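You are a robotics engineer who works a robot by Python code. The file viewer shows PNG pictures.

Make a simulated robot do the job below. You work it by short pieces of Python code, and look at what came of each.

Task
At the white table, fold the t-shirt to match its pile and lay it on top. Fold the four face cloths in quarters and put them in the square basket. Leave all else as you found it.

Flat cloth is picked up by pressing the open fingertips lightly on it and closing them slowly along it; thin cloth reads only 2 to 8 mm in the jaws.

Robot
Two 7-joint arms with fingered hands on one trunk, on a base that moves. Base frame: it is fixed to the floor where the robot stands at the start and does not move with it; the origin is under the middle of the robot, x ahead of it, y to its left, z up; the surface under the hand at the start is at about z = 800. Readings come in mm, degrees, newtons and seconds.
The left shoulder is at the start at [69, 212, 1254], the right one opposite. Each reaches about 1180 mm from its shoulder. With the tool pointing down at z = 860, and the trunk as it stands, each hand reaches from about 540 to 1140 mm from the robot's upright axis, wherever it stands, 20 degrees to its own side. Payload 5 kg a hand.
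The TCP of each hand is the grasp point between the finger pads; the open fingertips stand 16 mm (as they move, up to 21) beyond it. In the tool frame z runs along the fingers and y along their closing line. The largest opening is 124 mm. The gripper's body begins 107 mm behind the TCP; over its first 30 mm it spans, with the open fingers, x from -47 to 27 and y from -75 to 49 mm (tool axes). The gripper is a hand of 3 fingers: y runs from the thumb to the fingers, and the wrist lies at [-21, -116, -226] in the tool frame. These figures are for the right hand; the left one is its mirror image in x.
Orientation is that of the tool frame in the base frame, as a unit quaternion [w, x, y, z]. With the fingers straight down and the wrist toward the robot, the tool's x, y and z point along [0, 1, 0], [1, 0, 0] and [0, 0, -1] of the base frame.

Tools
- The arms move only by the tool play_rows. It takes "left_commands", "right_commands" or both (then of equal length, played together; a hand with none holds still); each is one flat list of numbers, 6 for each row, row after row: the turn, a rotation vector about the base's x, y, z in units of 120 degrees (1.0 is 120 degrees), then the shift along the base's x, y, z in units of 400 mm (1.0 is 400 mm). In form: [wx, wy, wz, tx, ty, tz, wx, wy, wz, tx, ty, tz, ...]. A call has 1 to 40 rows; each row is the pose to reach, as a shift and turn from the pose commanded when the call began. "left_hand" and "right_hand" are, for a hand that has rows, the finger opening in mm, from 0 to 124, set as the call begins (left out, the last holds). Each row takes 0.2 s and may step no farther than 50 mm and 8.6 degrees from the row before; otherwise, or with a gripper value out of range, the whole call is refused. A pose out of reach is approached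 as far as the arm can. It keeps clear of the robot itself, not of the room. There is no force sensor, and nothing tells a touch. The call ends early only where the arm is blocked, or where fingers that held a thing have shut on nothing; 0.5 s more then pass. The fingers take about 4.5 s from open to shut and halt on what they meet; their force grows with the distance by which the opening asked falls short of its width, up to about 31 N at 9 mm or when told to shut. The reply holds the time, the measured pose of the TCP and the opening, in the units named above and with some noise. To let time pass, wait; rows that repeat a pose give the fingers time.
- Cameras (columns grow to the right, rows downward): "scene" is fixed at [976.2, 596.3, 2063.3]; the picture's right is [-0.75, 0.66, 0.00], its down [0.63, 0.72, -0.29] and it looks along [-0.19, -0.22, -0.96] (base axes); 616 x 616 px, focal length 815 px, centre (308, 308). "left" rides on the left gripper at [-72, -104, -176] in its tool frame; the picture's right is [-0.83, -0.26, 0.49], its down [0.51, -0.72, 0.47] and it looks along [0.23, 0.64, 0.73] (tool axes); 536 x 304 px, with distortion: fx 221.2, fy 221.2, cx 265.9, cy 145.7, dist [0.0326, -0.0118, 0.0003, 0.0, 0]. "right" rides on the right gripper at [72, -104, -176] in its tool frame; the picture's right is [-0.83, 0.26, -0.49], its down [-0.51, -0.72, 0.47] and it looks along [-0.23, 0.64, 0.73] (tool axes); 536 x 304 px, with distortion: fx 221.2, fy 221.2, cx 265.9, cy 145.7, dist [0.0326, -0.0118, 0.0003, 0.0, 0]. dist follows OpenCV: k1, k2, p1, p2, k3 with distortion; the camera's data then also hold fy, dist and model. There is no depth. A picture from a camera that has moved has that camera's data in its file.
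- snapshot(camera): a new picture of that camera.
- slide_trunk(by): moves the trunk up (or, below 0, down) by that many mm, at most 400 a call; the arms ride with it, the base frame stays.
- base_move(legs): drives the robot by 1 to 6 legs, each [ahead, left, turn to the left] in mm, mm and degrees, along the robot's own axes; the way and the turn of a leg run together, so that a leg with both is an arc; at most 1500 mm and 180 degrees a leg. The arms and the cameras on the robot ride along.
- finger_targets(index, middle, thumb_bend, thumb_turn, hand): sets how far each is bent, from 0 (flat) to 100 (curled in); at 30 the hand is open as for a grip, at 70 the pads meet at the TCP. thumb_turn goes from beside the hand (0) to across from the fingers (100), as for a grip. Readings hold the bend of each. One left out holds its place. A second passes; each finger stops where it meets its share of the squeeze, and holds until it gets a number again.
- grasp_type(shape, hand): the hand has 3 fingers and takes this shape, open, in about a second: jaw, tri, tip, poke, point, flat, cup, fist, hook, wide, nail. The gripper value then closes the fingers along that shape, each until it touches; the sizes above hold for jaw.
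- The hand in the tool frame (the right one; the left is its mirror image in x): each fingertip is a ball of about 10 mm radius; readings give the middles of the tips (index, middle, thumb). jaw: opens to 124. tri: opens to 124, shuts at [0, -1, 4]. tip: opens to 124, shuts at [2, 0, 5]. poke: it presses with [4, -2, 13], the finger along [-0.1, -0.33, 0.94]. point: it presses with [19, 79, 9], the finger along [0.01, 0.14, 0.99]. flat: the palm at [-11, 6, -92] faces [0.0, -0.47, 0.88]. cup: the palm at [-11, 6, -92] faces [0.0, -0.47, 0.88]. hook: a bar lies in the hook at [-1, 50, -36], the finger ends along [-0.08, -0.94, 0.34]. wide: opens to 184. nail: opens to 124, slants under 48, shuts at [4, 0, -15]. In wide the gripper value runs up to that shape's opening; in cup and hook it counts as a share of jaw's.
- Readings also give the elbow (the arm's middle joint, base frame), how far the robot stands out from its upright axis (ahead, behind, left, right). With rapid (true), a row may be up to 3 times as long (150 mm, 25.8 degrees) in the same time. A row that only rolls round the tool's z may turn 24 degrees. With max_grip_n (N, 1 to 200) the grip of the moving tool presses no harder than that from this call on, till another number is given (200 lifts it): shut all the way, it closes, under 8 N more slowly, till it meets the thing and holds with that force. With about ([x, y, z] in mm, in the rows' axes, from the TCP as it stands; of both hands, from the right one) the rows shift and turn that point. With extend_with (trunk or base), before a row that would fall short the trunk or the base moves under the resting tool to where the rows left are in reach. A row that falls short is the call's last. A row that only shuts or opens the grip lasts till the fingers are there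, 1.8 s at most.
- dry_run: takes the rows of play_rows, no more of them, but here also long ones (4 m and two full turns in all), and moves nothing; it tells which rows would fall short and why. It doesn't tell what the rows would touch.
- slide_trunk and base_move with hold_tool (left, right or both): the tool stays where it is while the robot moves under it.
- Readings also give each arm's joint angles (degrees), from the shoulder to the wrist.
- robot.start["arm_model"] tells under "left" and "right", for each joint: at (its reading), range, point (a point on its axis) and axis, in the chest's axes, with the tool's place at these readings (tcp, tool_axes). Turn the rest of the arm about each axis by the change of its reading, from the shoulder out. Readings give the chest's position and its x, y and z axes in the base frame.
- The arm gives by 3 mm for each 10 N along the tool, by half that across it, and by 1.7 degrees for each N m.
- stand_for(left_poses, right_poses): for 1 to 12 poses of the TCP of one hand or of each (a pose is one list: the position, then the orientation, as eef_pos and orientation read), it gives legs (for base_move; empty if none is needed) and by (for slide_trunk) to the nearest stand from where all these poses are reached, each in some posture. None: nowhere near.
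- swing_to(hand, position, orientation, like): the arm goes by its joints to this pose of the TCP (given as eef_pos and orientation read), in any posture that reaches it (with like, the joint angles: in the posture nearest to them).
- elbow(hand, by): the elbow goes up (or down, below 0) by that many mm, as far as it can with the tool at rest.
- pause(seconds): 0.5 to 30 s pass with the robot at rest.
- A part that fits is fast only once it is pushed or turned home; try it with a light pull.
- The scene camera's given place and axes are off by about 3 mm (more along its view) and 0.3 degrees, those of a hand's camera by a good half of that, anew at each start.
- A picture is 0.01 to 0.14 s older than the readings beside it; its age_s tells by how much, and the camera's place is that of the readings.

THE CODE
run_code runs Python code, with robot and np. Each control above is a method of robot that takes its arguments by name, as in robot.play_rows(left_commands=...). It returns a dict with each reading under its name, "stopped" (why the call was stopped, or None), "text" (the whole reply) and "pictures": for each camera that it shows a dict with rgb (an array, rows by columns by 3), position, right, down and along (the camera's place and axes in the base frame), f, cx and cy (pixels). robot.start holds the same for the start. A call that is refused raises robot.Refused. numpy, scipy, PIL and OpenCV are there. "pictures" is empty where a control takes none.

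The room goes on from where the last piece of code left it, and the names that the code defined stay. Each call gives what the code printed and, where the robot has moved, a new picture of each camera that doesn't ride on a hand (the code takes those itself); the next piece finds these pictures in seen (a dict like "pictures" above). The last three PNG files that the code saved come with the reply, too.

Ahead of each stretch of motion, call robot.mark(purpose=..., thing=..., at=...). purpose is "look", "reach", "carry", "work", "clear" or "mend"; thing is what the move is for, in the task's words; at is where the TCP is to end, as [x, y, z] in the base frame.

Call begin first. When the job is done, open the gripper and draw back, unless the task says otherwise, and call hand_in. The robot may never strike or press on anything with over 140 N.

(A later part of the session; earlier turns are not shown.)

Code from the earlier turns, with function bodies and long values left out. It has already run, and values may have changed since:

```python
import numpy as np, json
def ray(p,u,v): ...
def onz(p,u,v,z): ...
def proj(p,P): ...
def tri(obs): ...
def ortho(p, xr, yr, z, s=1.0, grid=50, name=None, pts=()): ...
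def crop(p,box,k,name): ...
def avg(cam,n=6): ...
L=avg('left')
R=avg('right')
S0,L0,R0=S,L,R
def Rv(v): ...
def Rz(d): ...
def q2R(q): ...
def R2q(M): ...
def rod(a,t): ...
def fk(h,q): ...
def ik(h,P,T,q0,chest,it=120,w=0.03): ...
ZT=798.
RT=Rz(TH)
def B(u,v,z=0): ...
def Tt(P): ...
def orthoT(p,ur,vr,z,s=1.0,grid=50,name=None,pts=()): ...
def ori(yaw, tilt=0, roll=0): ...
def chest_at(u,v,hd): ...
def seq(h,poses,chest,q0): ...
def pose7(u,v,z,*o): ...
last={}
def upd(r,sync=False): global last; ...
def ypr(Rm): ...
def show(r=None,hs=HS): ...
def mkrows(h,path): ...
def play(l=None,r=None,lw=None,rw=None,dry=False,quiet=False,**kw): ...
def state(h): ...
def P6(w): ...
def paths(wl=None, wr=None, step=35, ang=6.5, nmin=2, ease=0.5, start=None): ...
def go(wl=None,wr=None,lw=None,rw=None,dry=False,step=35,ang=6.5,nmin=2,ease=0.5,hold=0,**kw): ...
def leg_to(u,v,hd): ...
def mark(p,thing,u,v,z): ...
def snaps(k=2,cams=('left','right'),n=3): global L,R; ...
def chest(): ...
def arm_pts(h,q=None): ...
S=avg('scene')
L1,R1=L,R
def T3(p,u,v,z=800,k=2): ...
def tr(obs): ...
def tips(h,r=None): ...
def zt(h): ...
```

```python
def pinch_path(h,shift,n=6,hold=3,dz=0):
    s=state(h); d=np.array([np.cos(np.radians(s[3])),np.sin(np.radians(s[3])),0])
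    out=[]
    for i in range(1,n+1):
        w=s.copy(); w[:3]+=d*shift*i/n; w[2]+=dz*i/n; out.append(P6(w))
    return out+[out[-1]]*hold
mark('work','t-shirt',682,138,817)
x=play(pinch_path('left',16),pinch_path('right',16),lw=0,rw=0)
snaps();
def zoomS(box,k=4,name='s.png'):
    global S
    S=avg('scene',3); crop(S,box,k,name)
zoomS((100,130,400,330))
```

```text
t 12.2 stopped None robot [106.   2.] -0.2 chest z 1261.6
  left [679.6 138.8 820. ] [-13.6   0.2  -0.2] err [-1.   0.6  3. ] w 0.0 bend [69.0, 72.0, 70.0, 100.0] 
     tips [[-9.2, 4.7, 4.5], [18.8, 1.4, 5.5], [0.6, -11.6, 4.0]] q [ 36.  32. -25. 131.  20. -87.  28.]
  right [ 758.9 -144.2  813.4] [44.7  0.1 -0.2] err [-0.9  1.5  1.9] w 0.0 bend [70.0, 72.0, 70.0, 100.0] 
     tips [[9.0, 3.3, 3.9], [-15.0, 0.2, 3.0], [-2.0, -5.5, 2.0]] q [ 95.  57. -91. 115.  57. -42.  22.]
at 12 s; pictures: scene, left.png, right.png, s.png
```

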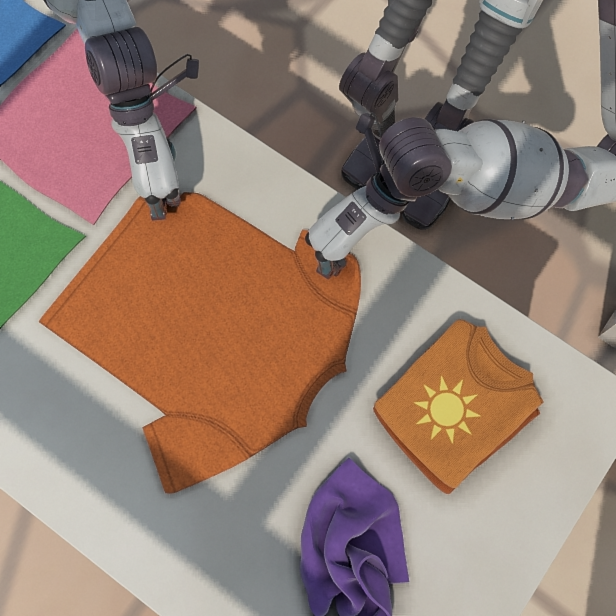

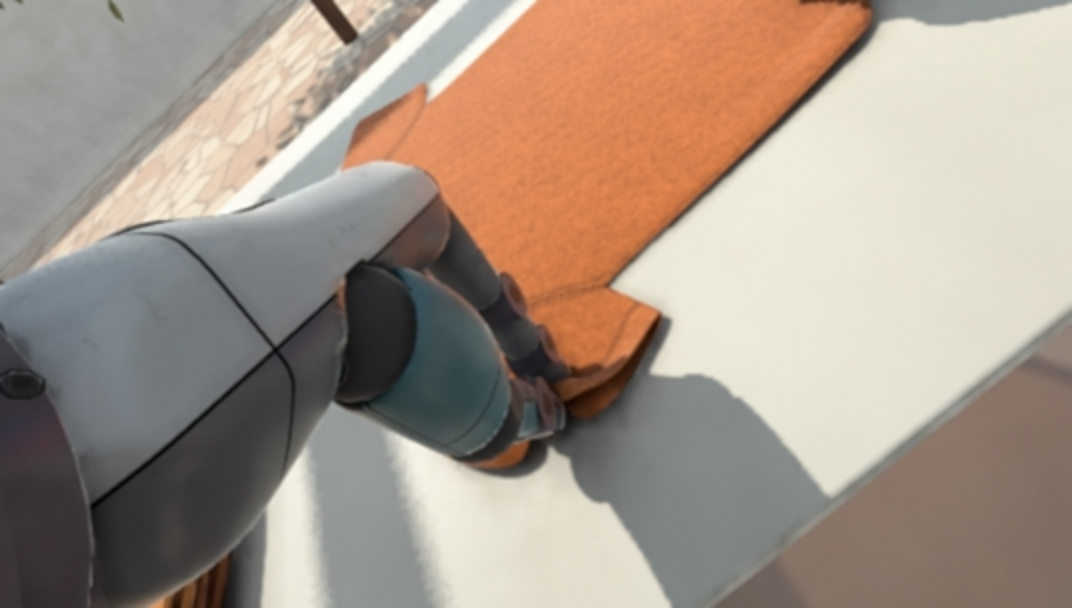

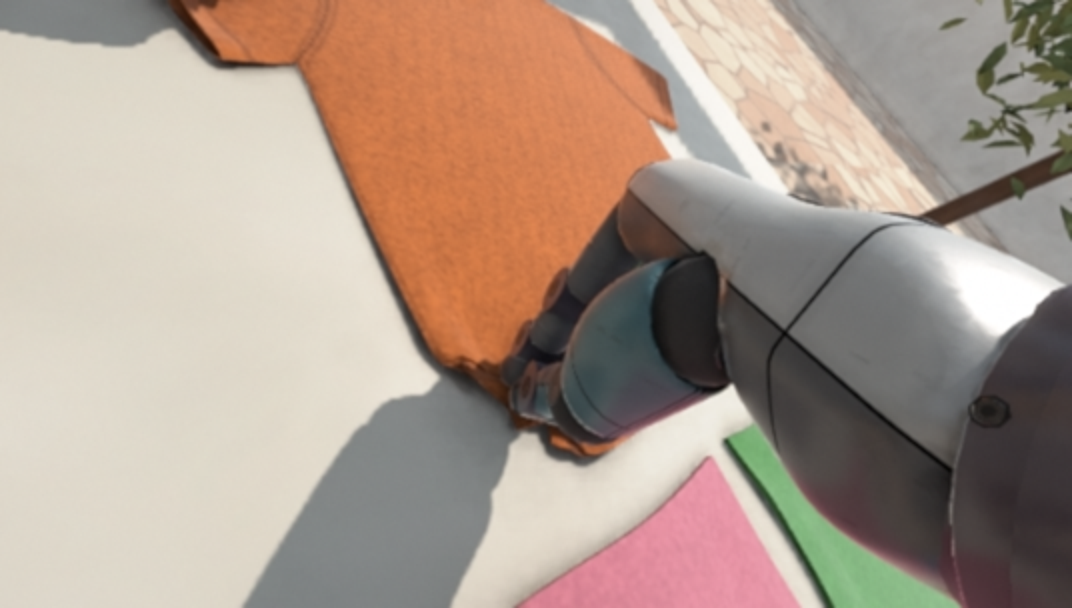

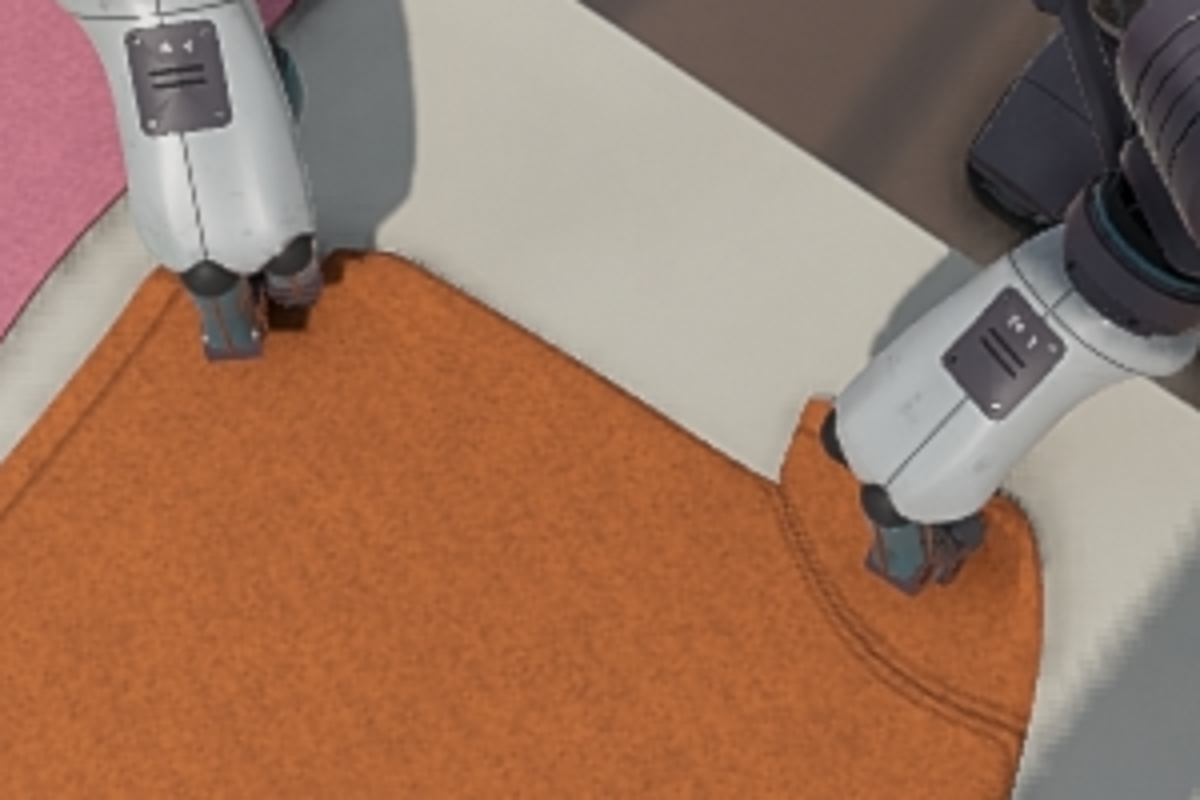

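```python
orthoT(S,(560,1200),(-300,340),ZT+2,s=1.6,name='a.png')
crop(L,(220,130,350,260),7,'b.png'); crop(R,(190,140,330,250),7,'c.png')
```

```text
at 12 s; pictures: a.png, b.png, c.png
```

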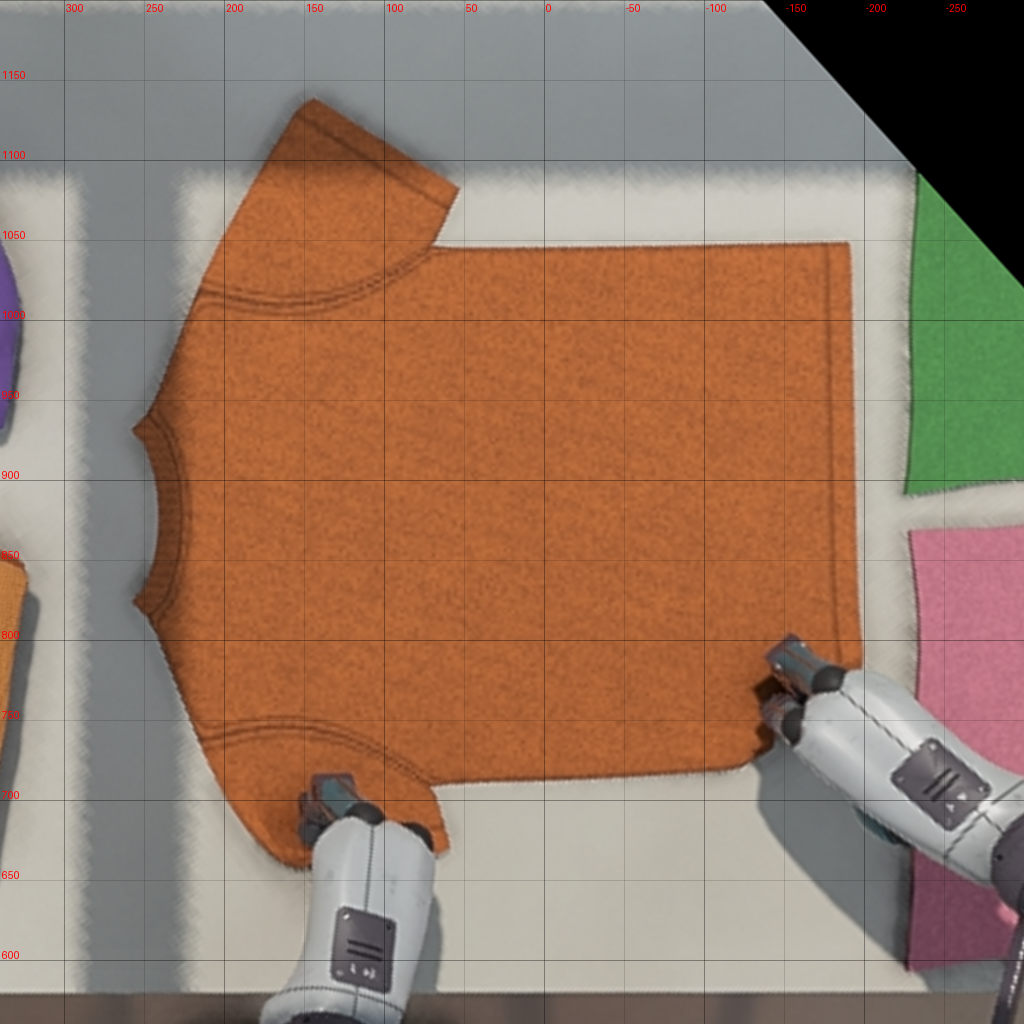

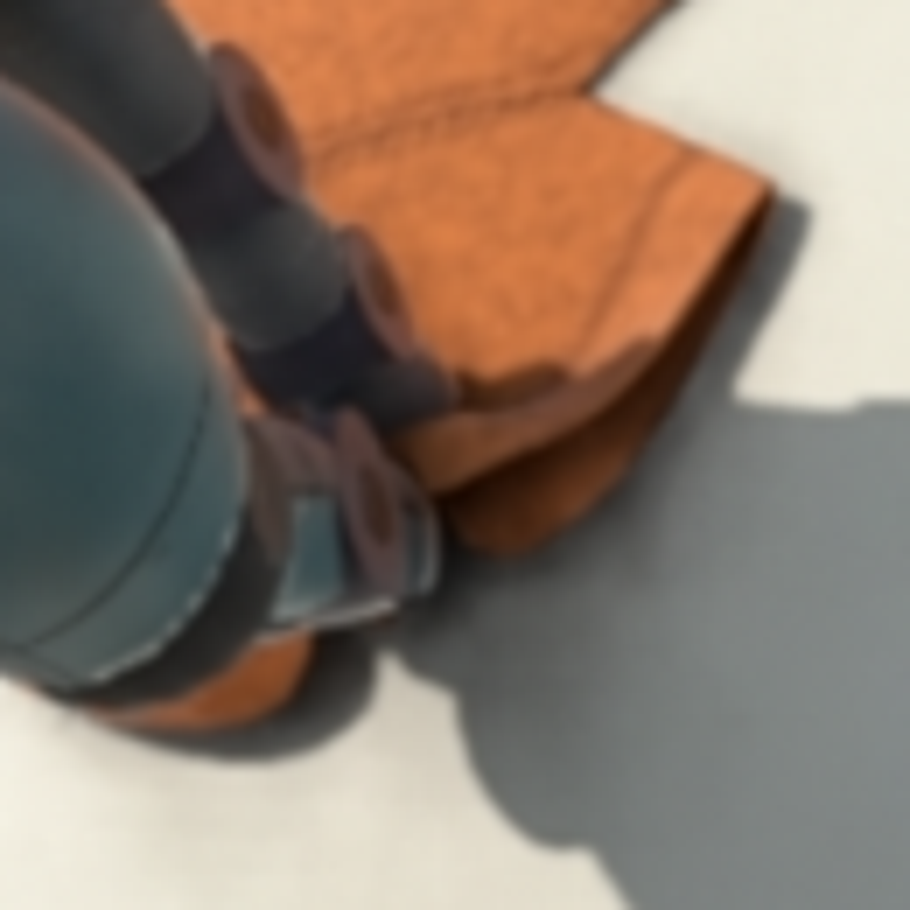

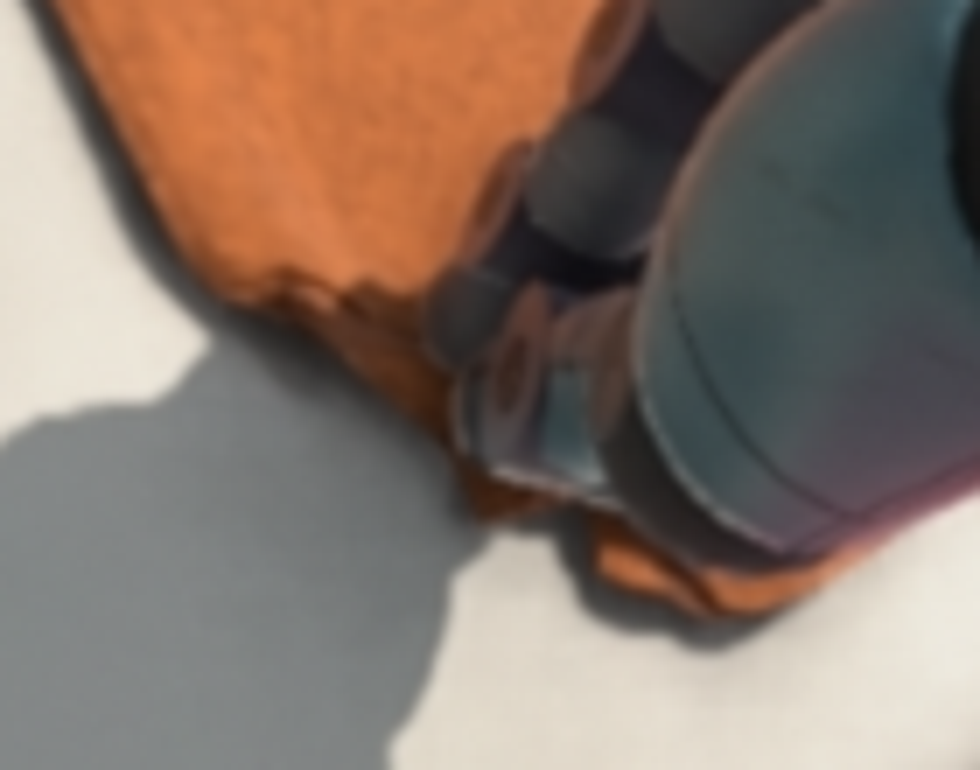

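```python
mark('work','t-shirt',903,138,830)
wl=[(690,139,845,-11,-4),(730,139,888,-6,-13),(785,139,912,0,-24)]
wr=[(761,-145,824,37,-4),(772,-147,838,20,-13),(790,-148,846,0,-24)]
go(wl,wr,dry=True)
x=go(wl,wr,step=20,ang=5)
snaps(); zoomS((20,100,420,520),3)
```

```text
every row is in reach
left fingertips at the last pose, as now bent (base frame): [[740.0, 298.0, 905.0], [731.0, 324.0, 906.0], [725.0, 305.0, 912.0]]
right fingertips at the last pose, as now bent (base frame): [[802.0, 36.0, 841.0], [806.0, 13.0, 843.0], [797.0, 24.0, 846.0]]
t 15.0 stopped None robot [106.   2.] -0.2 chest z 1261.9
  left [785.1 140.  910.9] [  0.1 -24.    0.1] err [ 0.1  1.  -1.1] w 0.0 bend [70.0, 72.0, 70.0, 100.0] 
     tips [[-9.2, 4.7, 4.5], [18.8, 1.1, 3.9], [2.2, -11.7, 3.9]] q [  68.   30.  -36.  108.   43. -112.   43.]
  right [ 790.5 -146.4  845.7] [ -0.  -24.2  -0.2] err [ 0.5  1.6 -0.3] w 0.0 bend [70.0, 71.0, 71.0, 100.0] 
     tips [[9.3, 6.4, 4.7], [-15.8, 4.9, 4.2], [-1.5, -7.1, 3.3]] q [ 99.  46. -87. 105.  65. -78.  61.]
at 15 s; pictures: scene, left.png, right.png, s.png
```

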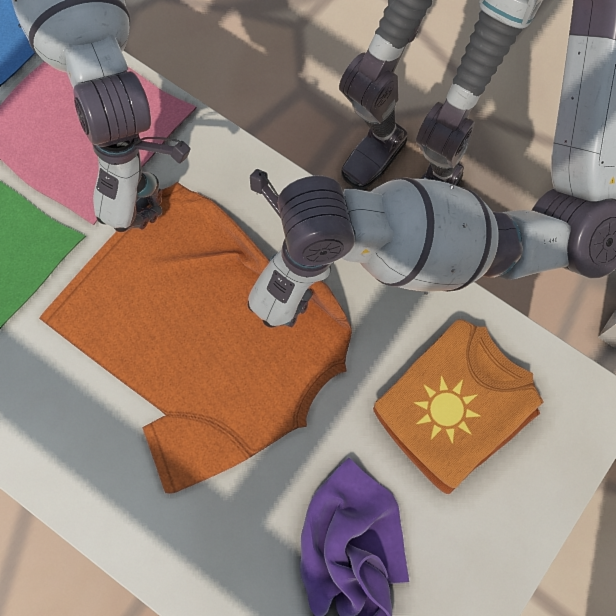

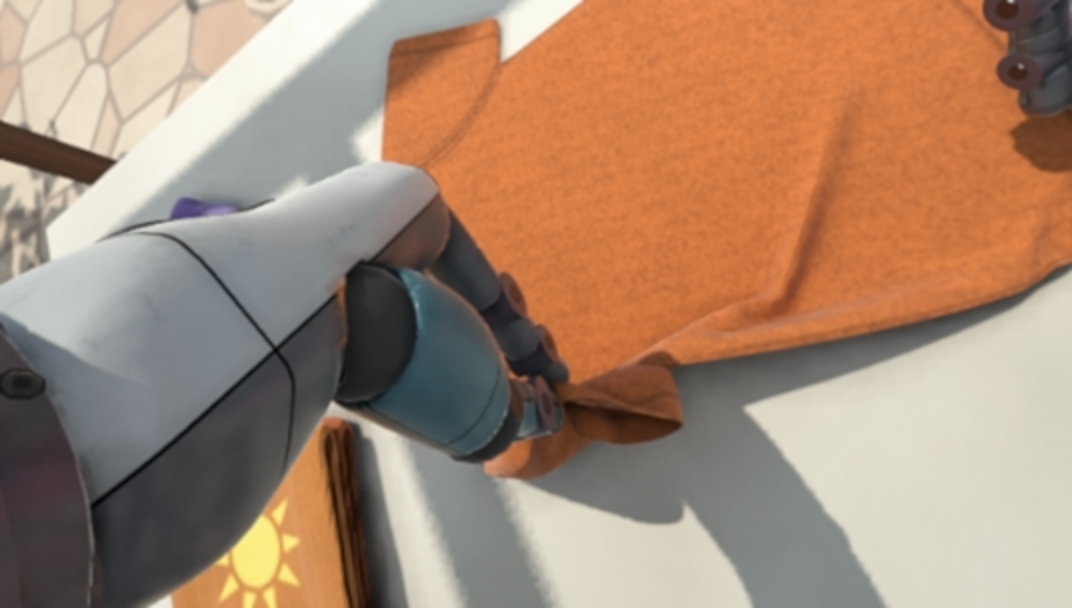

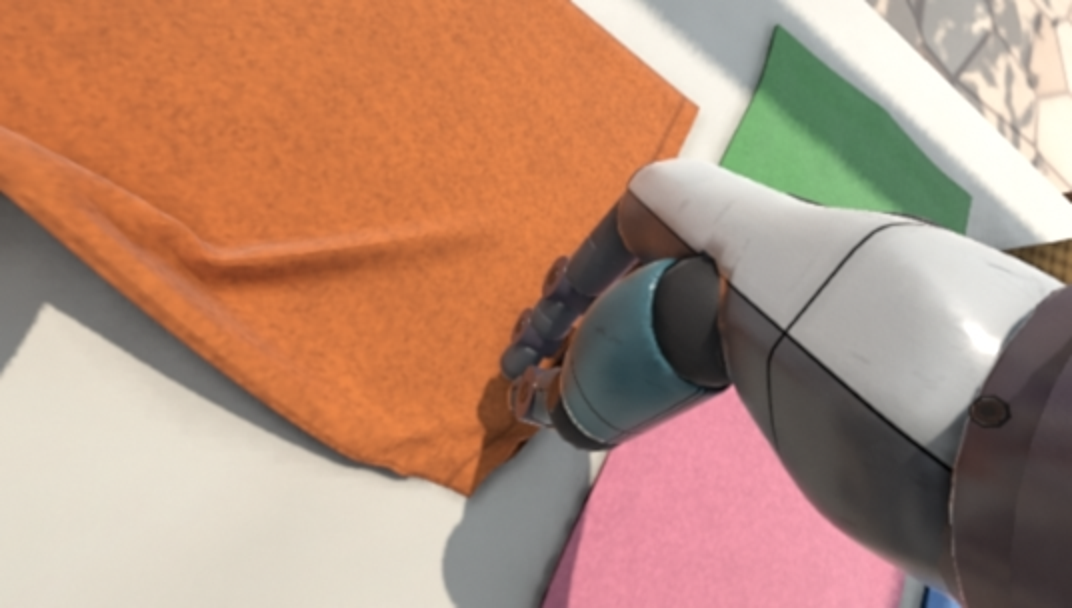

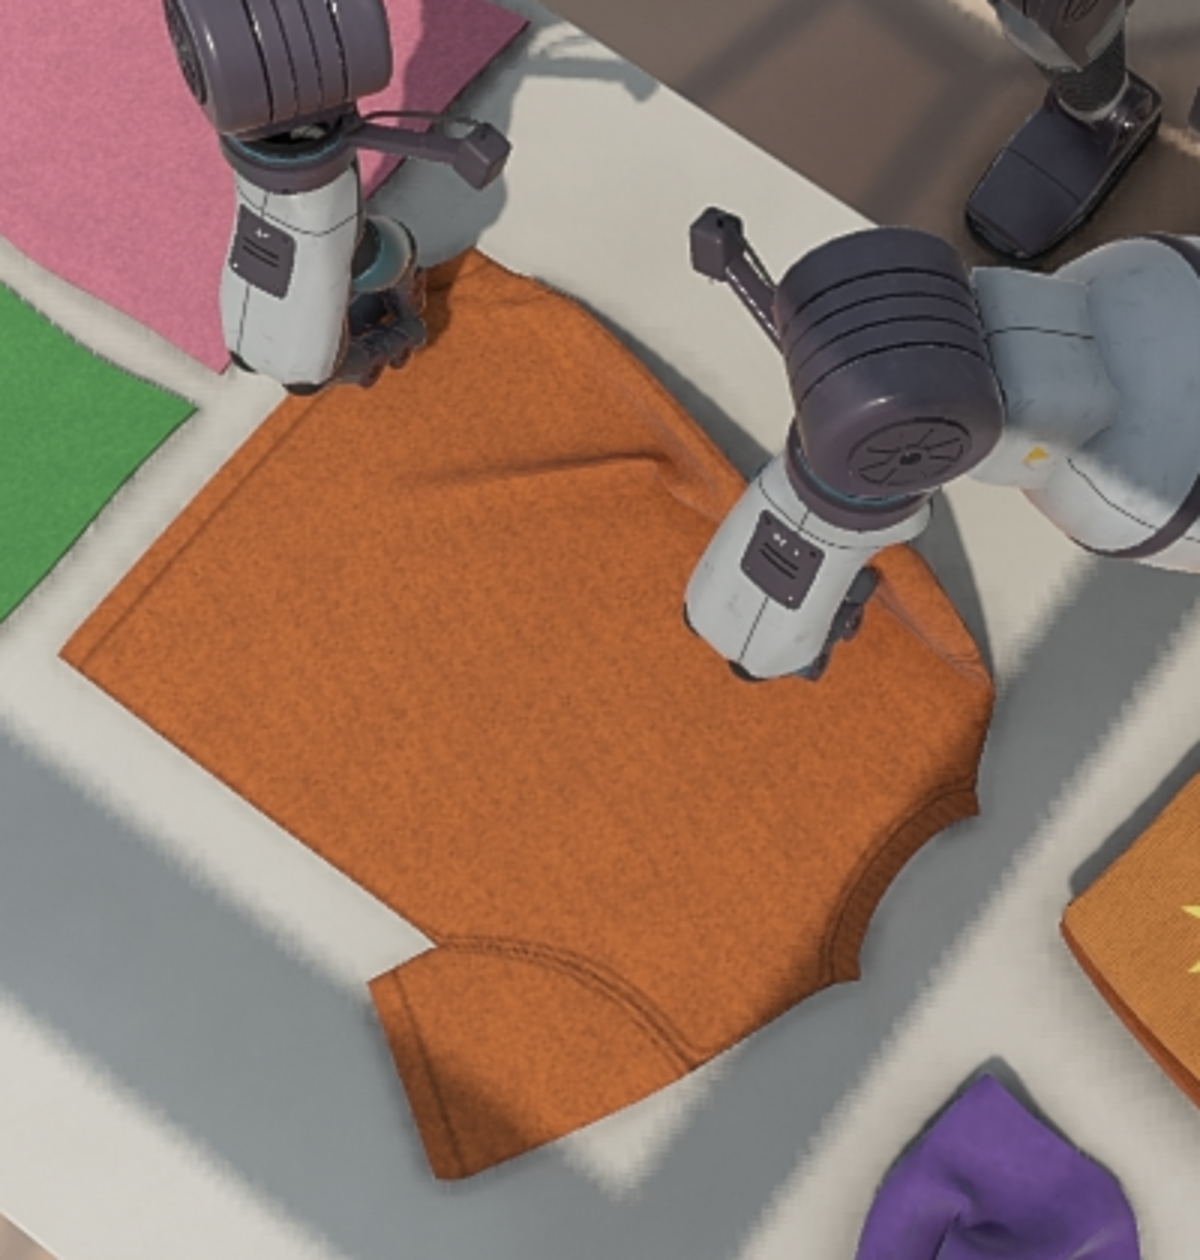

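```python
def mask_or(p):
    a=p['rgb'].astype(float); return (a[...,0]-a[...,2])/(a.sum(-1)+30)>0.16
def epi(pa,ua,va,pb,curve,k=2):
    # point in picture a (k-scaled px), polyline in picture b -> 3D
    o,d=ray(pa,(ua-.5)/k,(va-.5)/k); zs=np.arange(780,1000,.5); P=o+d*((zs-o[2])/d[2])[:,None]
    uv=proj(pb,P)*k+.5; c=np.array(curve,float); cc=np.concatenate([np.linspace(a,b,60) for a,b in zip(c,c[1:])])
    D=np.linalg.norm(uv[:,None]-cc[None],axis=2).min(1); i=D.argmin(); return Tt(P[i]).round(0),round(D[i],1)
cl=[(680,366),(750,357),(850,338),(950,313),(1020,291),(1072,262)]
for u,v in [(20,205),(80,256),(150,315),(220,376),(280,420),(340,457),(400,475)]:
    print((u,v),epi(R,u,v,L,cl),T3(R,u,v,800))
print('corner',T3(R,470,496,800),T3(R,696,106,800))
orthoT(R,(600,1100),(-350,150),801,s=2,name='a.png')
orthoT(S,(600,1200),(-300,300),801,s=1.7,name='b.png')
```

```text
(20, 205) (array([757.,  67., 824.]), np.float64(0.1)) [755.7  81.8 800. ]
(80, 256) (array([749.,  46., 814.]), np.float64(0.3)) [748.   52.6 800. ]
(150, 315) (array([739.,  14., 808.]), np.float64(0.1)) [738.5  17.  800. ]
(220, 376) (array([729., -24., 812.]), np.float64(0.1)) [727.6 -21.5 800. ]
(280, 420) (array([722., -55., 808.]), np.float64(0.1)) [721.  -54.5 800. ]
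(340, 457) (array([717., -88., 800.]), np.float64(0.0)) [716.9 -87.9 800. ]
(400, 475) (array([ 717., -122.,  780.]), np.float64(5.3)) [ 720.7 -118.8  800. ]
corner [ 725.6 -158.   800. ] [1034.5 -182.7  800. ]
at 15 s; pictures: a.png, b.png
```

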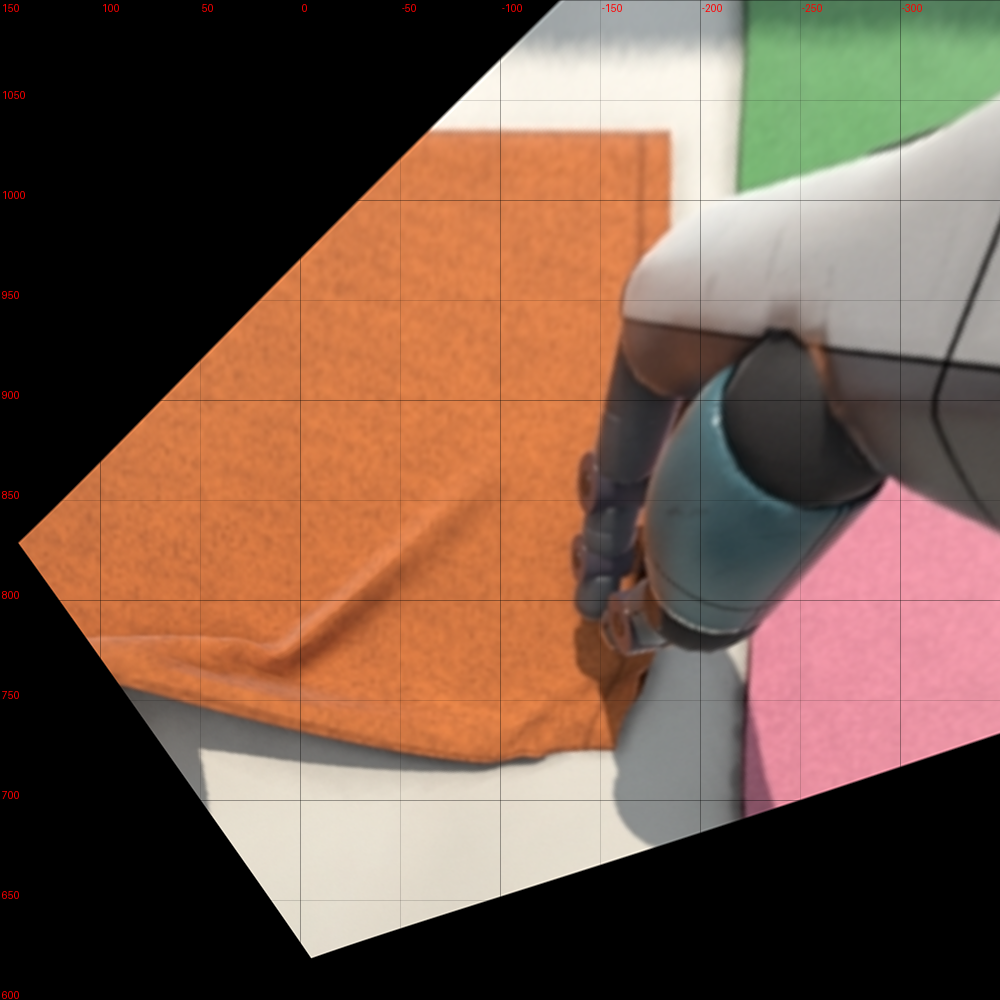

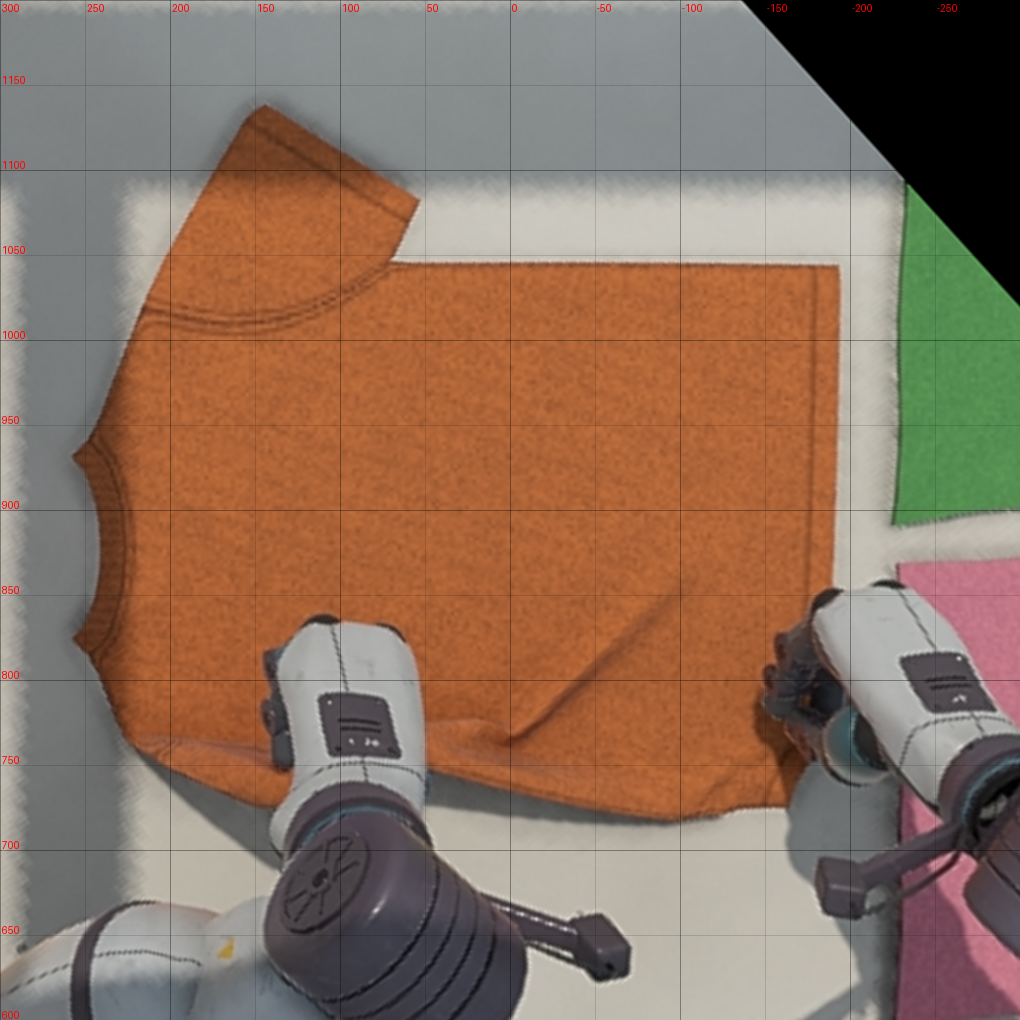

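```python
R=avg('right',10); L=avg('left',10); S=avg('scene',10)
crop(R,(150,170,300,270),8,'a.png'); crop(S,(130,165,230,235),12,'b.png'); crop(L,(220,120,420,260),6,'c.png')
```

```text
at 15 s; pictures: a.png, b.png, c.png
```

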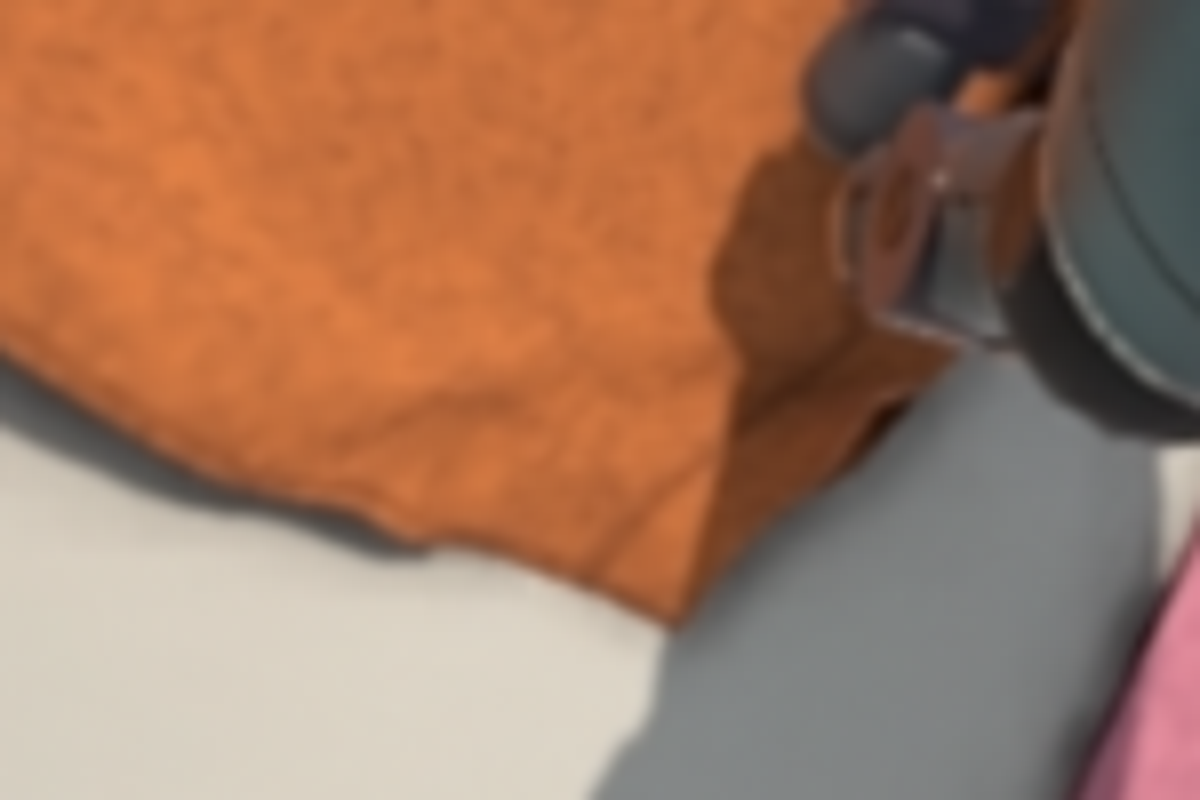

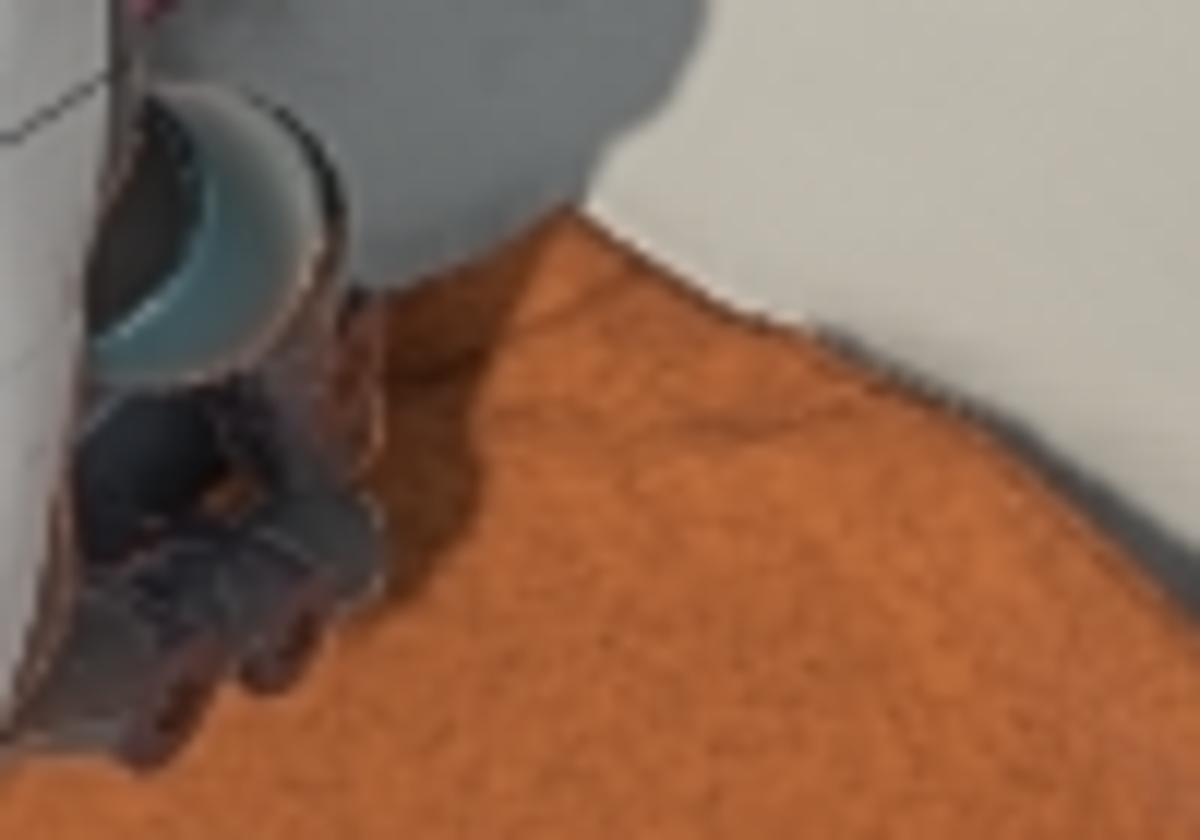

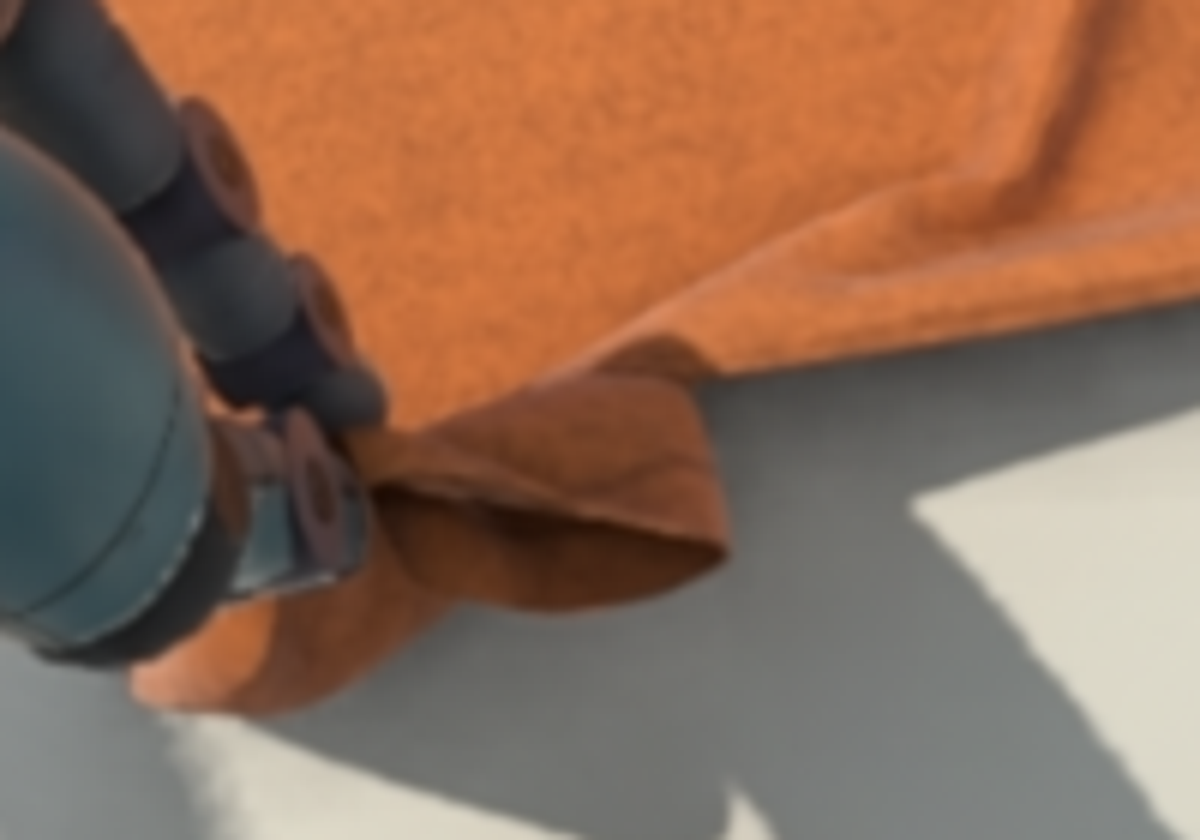

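```python
def tcp_for(tip_uvz,local,yaw,tilt,roll=0):
    return list(np.array(tip_uvz,float)-RT.T@ori(yaw,tilt,roll)@np.array(local,float))+[yaw,tilt,roll]
TB=(0,-32,4)
w1=tcp_for((712,5,811),TB,0,40); print(np.round(w1,1))
wr=[(765,-105,868,0,-2),(735,-35,862,0,26),w1]
wl=[(783,140,918,0,-24),(781,140,925,0,-24),(780,140,930,0,-24)]
mark('mend','t-shirt',*w1[:3])
go(wl,wr,dry=True)
x=go(wl,wr,rw=44,step=25,ang=6)
snaps(); zoomS((100,130,400,380),4)
print([Tt(t).round(1) for t in tips('right')])
```

```text
[733.9   5.  834.6   0.   40.    0. ]
every row is in reach
left fingertips at the last pose, as now bent (base frame): [[735.0, 298.0, 923.0], [726.0, 324.0, 925.0], [719.0, 306.0, 930.0]]
right fingertips at the last pose, as now bent (base frame): [[721.0, 175.0, 835.0], [725.0, 151.0, 835.0], [712.0, 163.0, 828.0]]
t 18.0 stopped None robot [106.   2.] -0.2 chest z 1262.1
  left [780.3 141.5 929.5] [ -0.  -23.9   0.2] err [ 0.3  1.5 -0.5] w 0.0 bend [70.0, 72.0, 70.0, 100.0] 
     tips [[-9.2, 4.7, 4.5], [18.8, 1.1, 3.9], [2.2, -11.7, 3.9]] q [  79.   38.  -50.  109.   55. -104.   52.]
  right [733.8   6.1 834.9] [-0.  39.8 -0.1] err [-0.1  1.1  0.3] w 44.6 bend [56.0, 55.0, 56.0, 100.0] 
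     tips [[8.4, 32.6, 4.2], [-16.5, 31.3, 3.8], [-0.4, -32.6, 3.8]] q [  84.   34. -104.  124.  -26.  -95.  100.]
[array([761.6,  14.5, 852.5]), array([760.3, -10.4, 852.1]), array([711.2,   5.7, 811.1])]
at 18 s; pictures: scene, left.png, right.png, s.png
```

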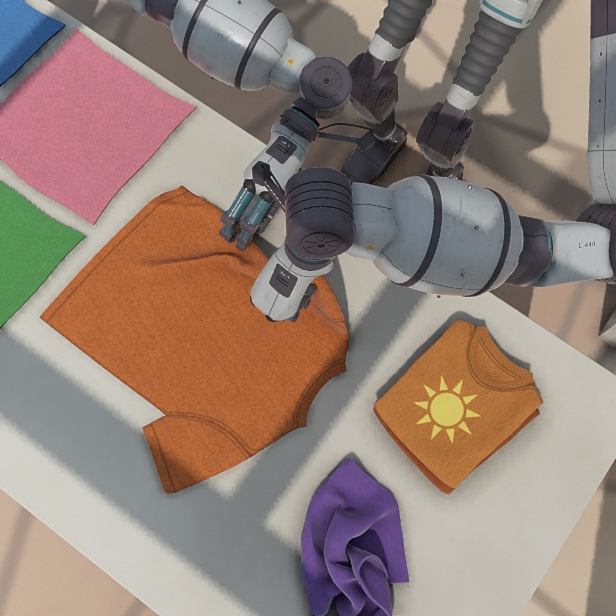

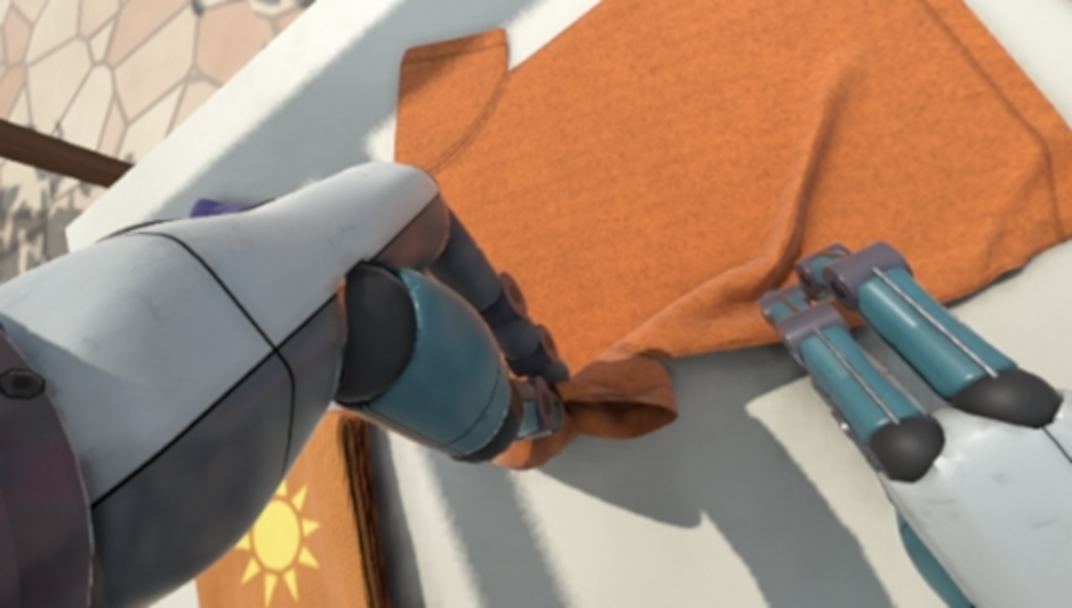

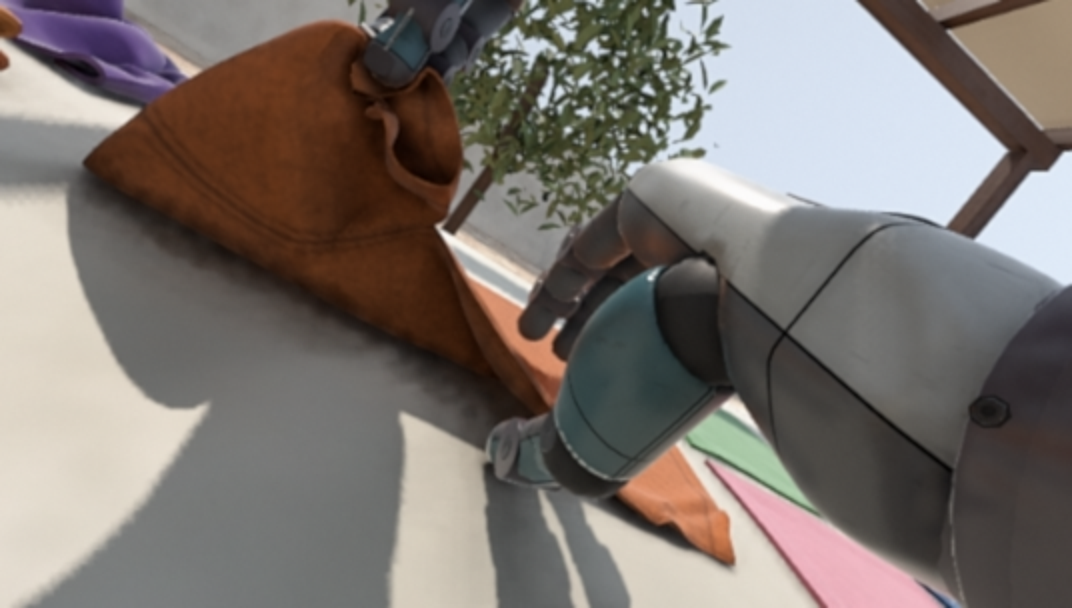

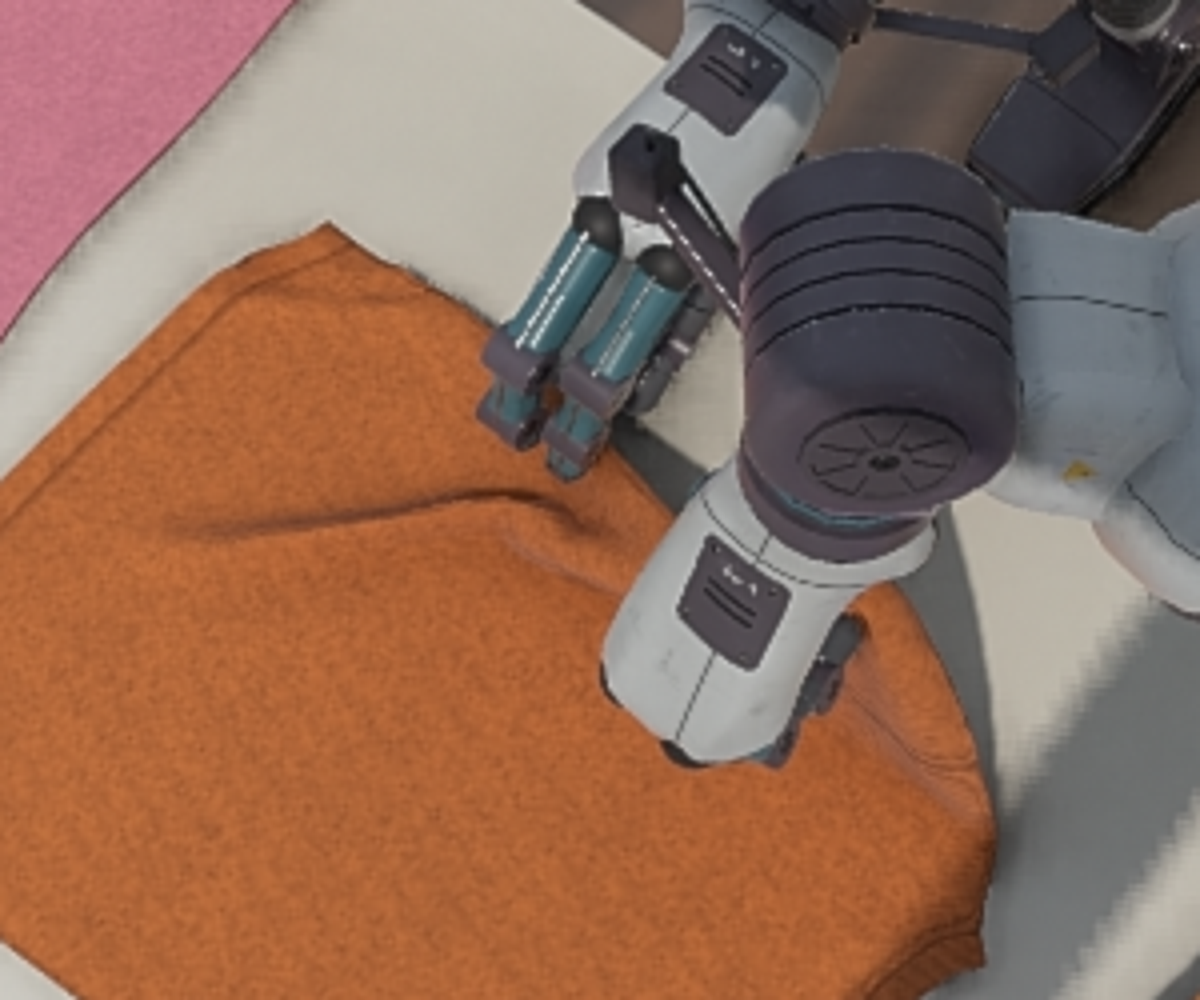

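```python
cr=[(437,228),(462,275),(495,325),(525,370),(552,408),(620,492),(660,522),(700,535),(735,565)]
for u,v in [(668,358),(720,353),(780,343),(860,326),(950,305),(1020,267),(1070,240)]:
    print((u,v),epi(L,u,v,R,cr))
for u,v in [(85,165),(250,265),(400,340),(490,378),(535,412),(620,500),(735,567)]: print(T3(R,u,v,798))
crop(R,(200,90,380,300),6,'a.png')
orthoT(L,(650,1100),(-250,250),801,s=2,name='b.png')
```

```text
(668, 358) (array([763.,  81., 870.]), np.float64(0.3))
(720, 353) (array([753.,  56., 856.]), np.float64(0.3))
(780, 343) (array([743.,  25., 843.]), np.float64(0.2))
(860, 326) (array([731., -18., 826.]), np.float64(0.3))
(950, 305) (array([719., -66., 812.]), np.float64(0.5))
(1020, 267) (array([ 722., -104.,  810.]), np.float64(0.3))
(1070, 240) (array([ 723., -131.,  808.]), np.float64(0.4))
[802.5 246.1 798. ]
[787.9 154.7 798. ]
[793.2  68.1 798. ]
[808.1   5.2 798. ]
[793.8 -28.4 798. ]
[742.  -77.7 798. ]
[ 734.4 -159.2  798. ]
at 18 s; pictures: a.png, b.png
```

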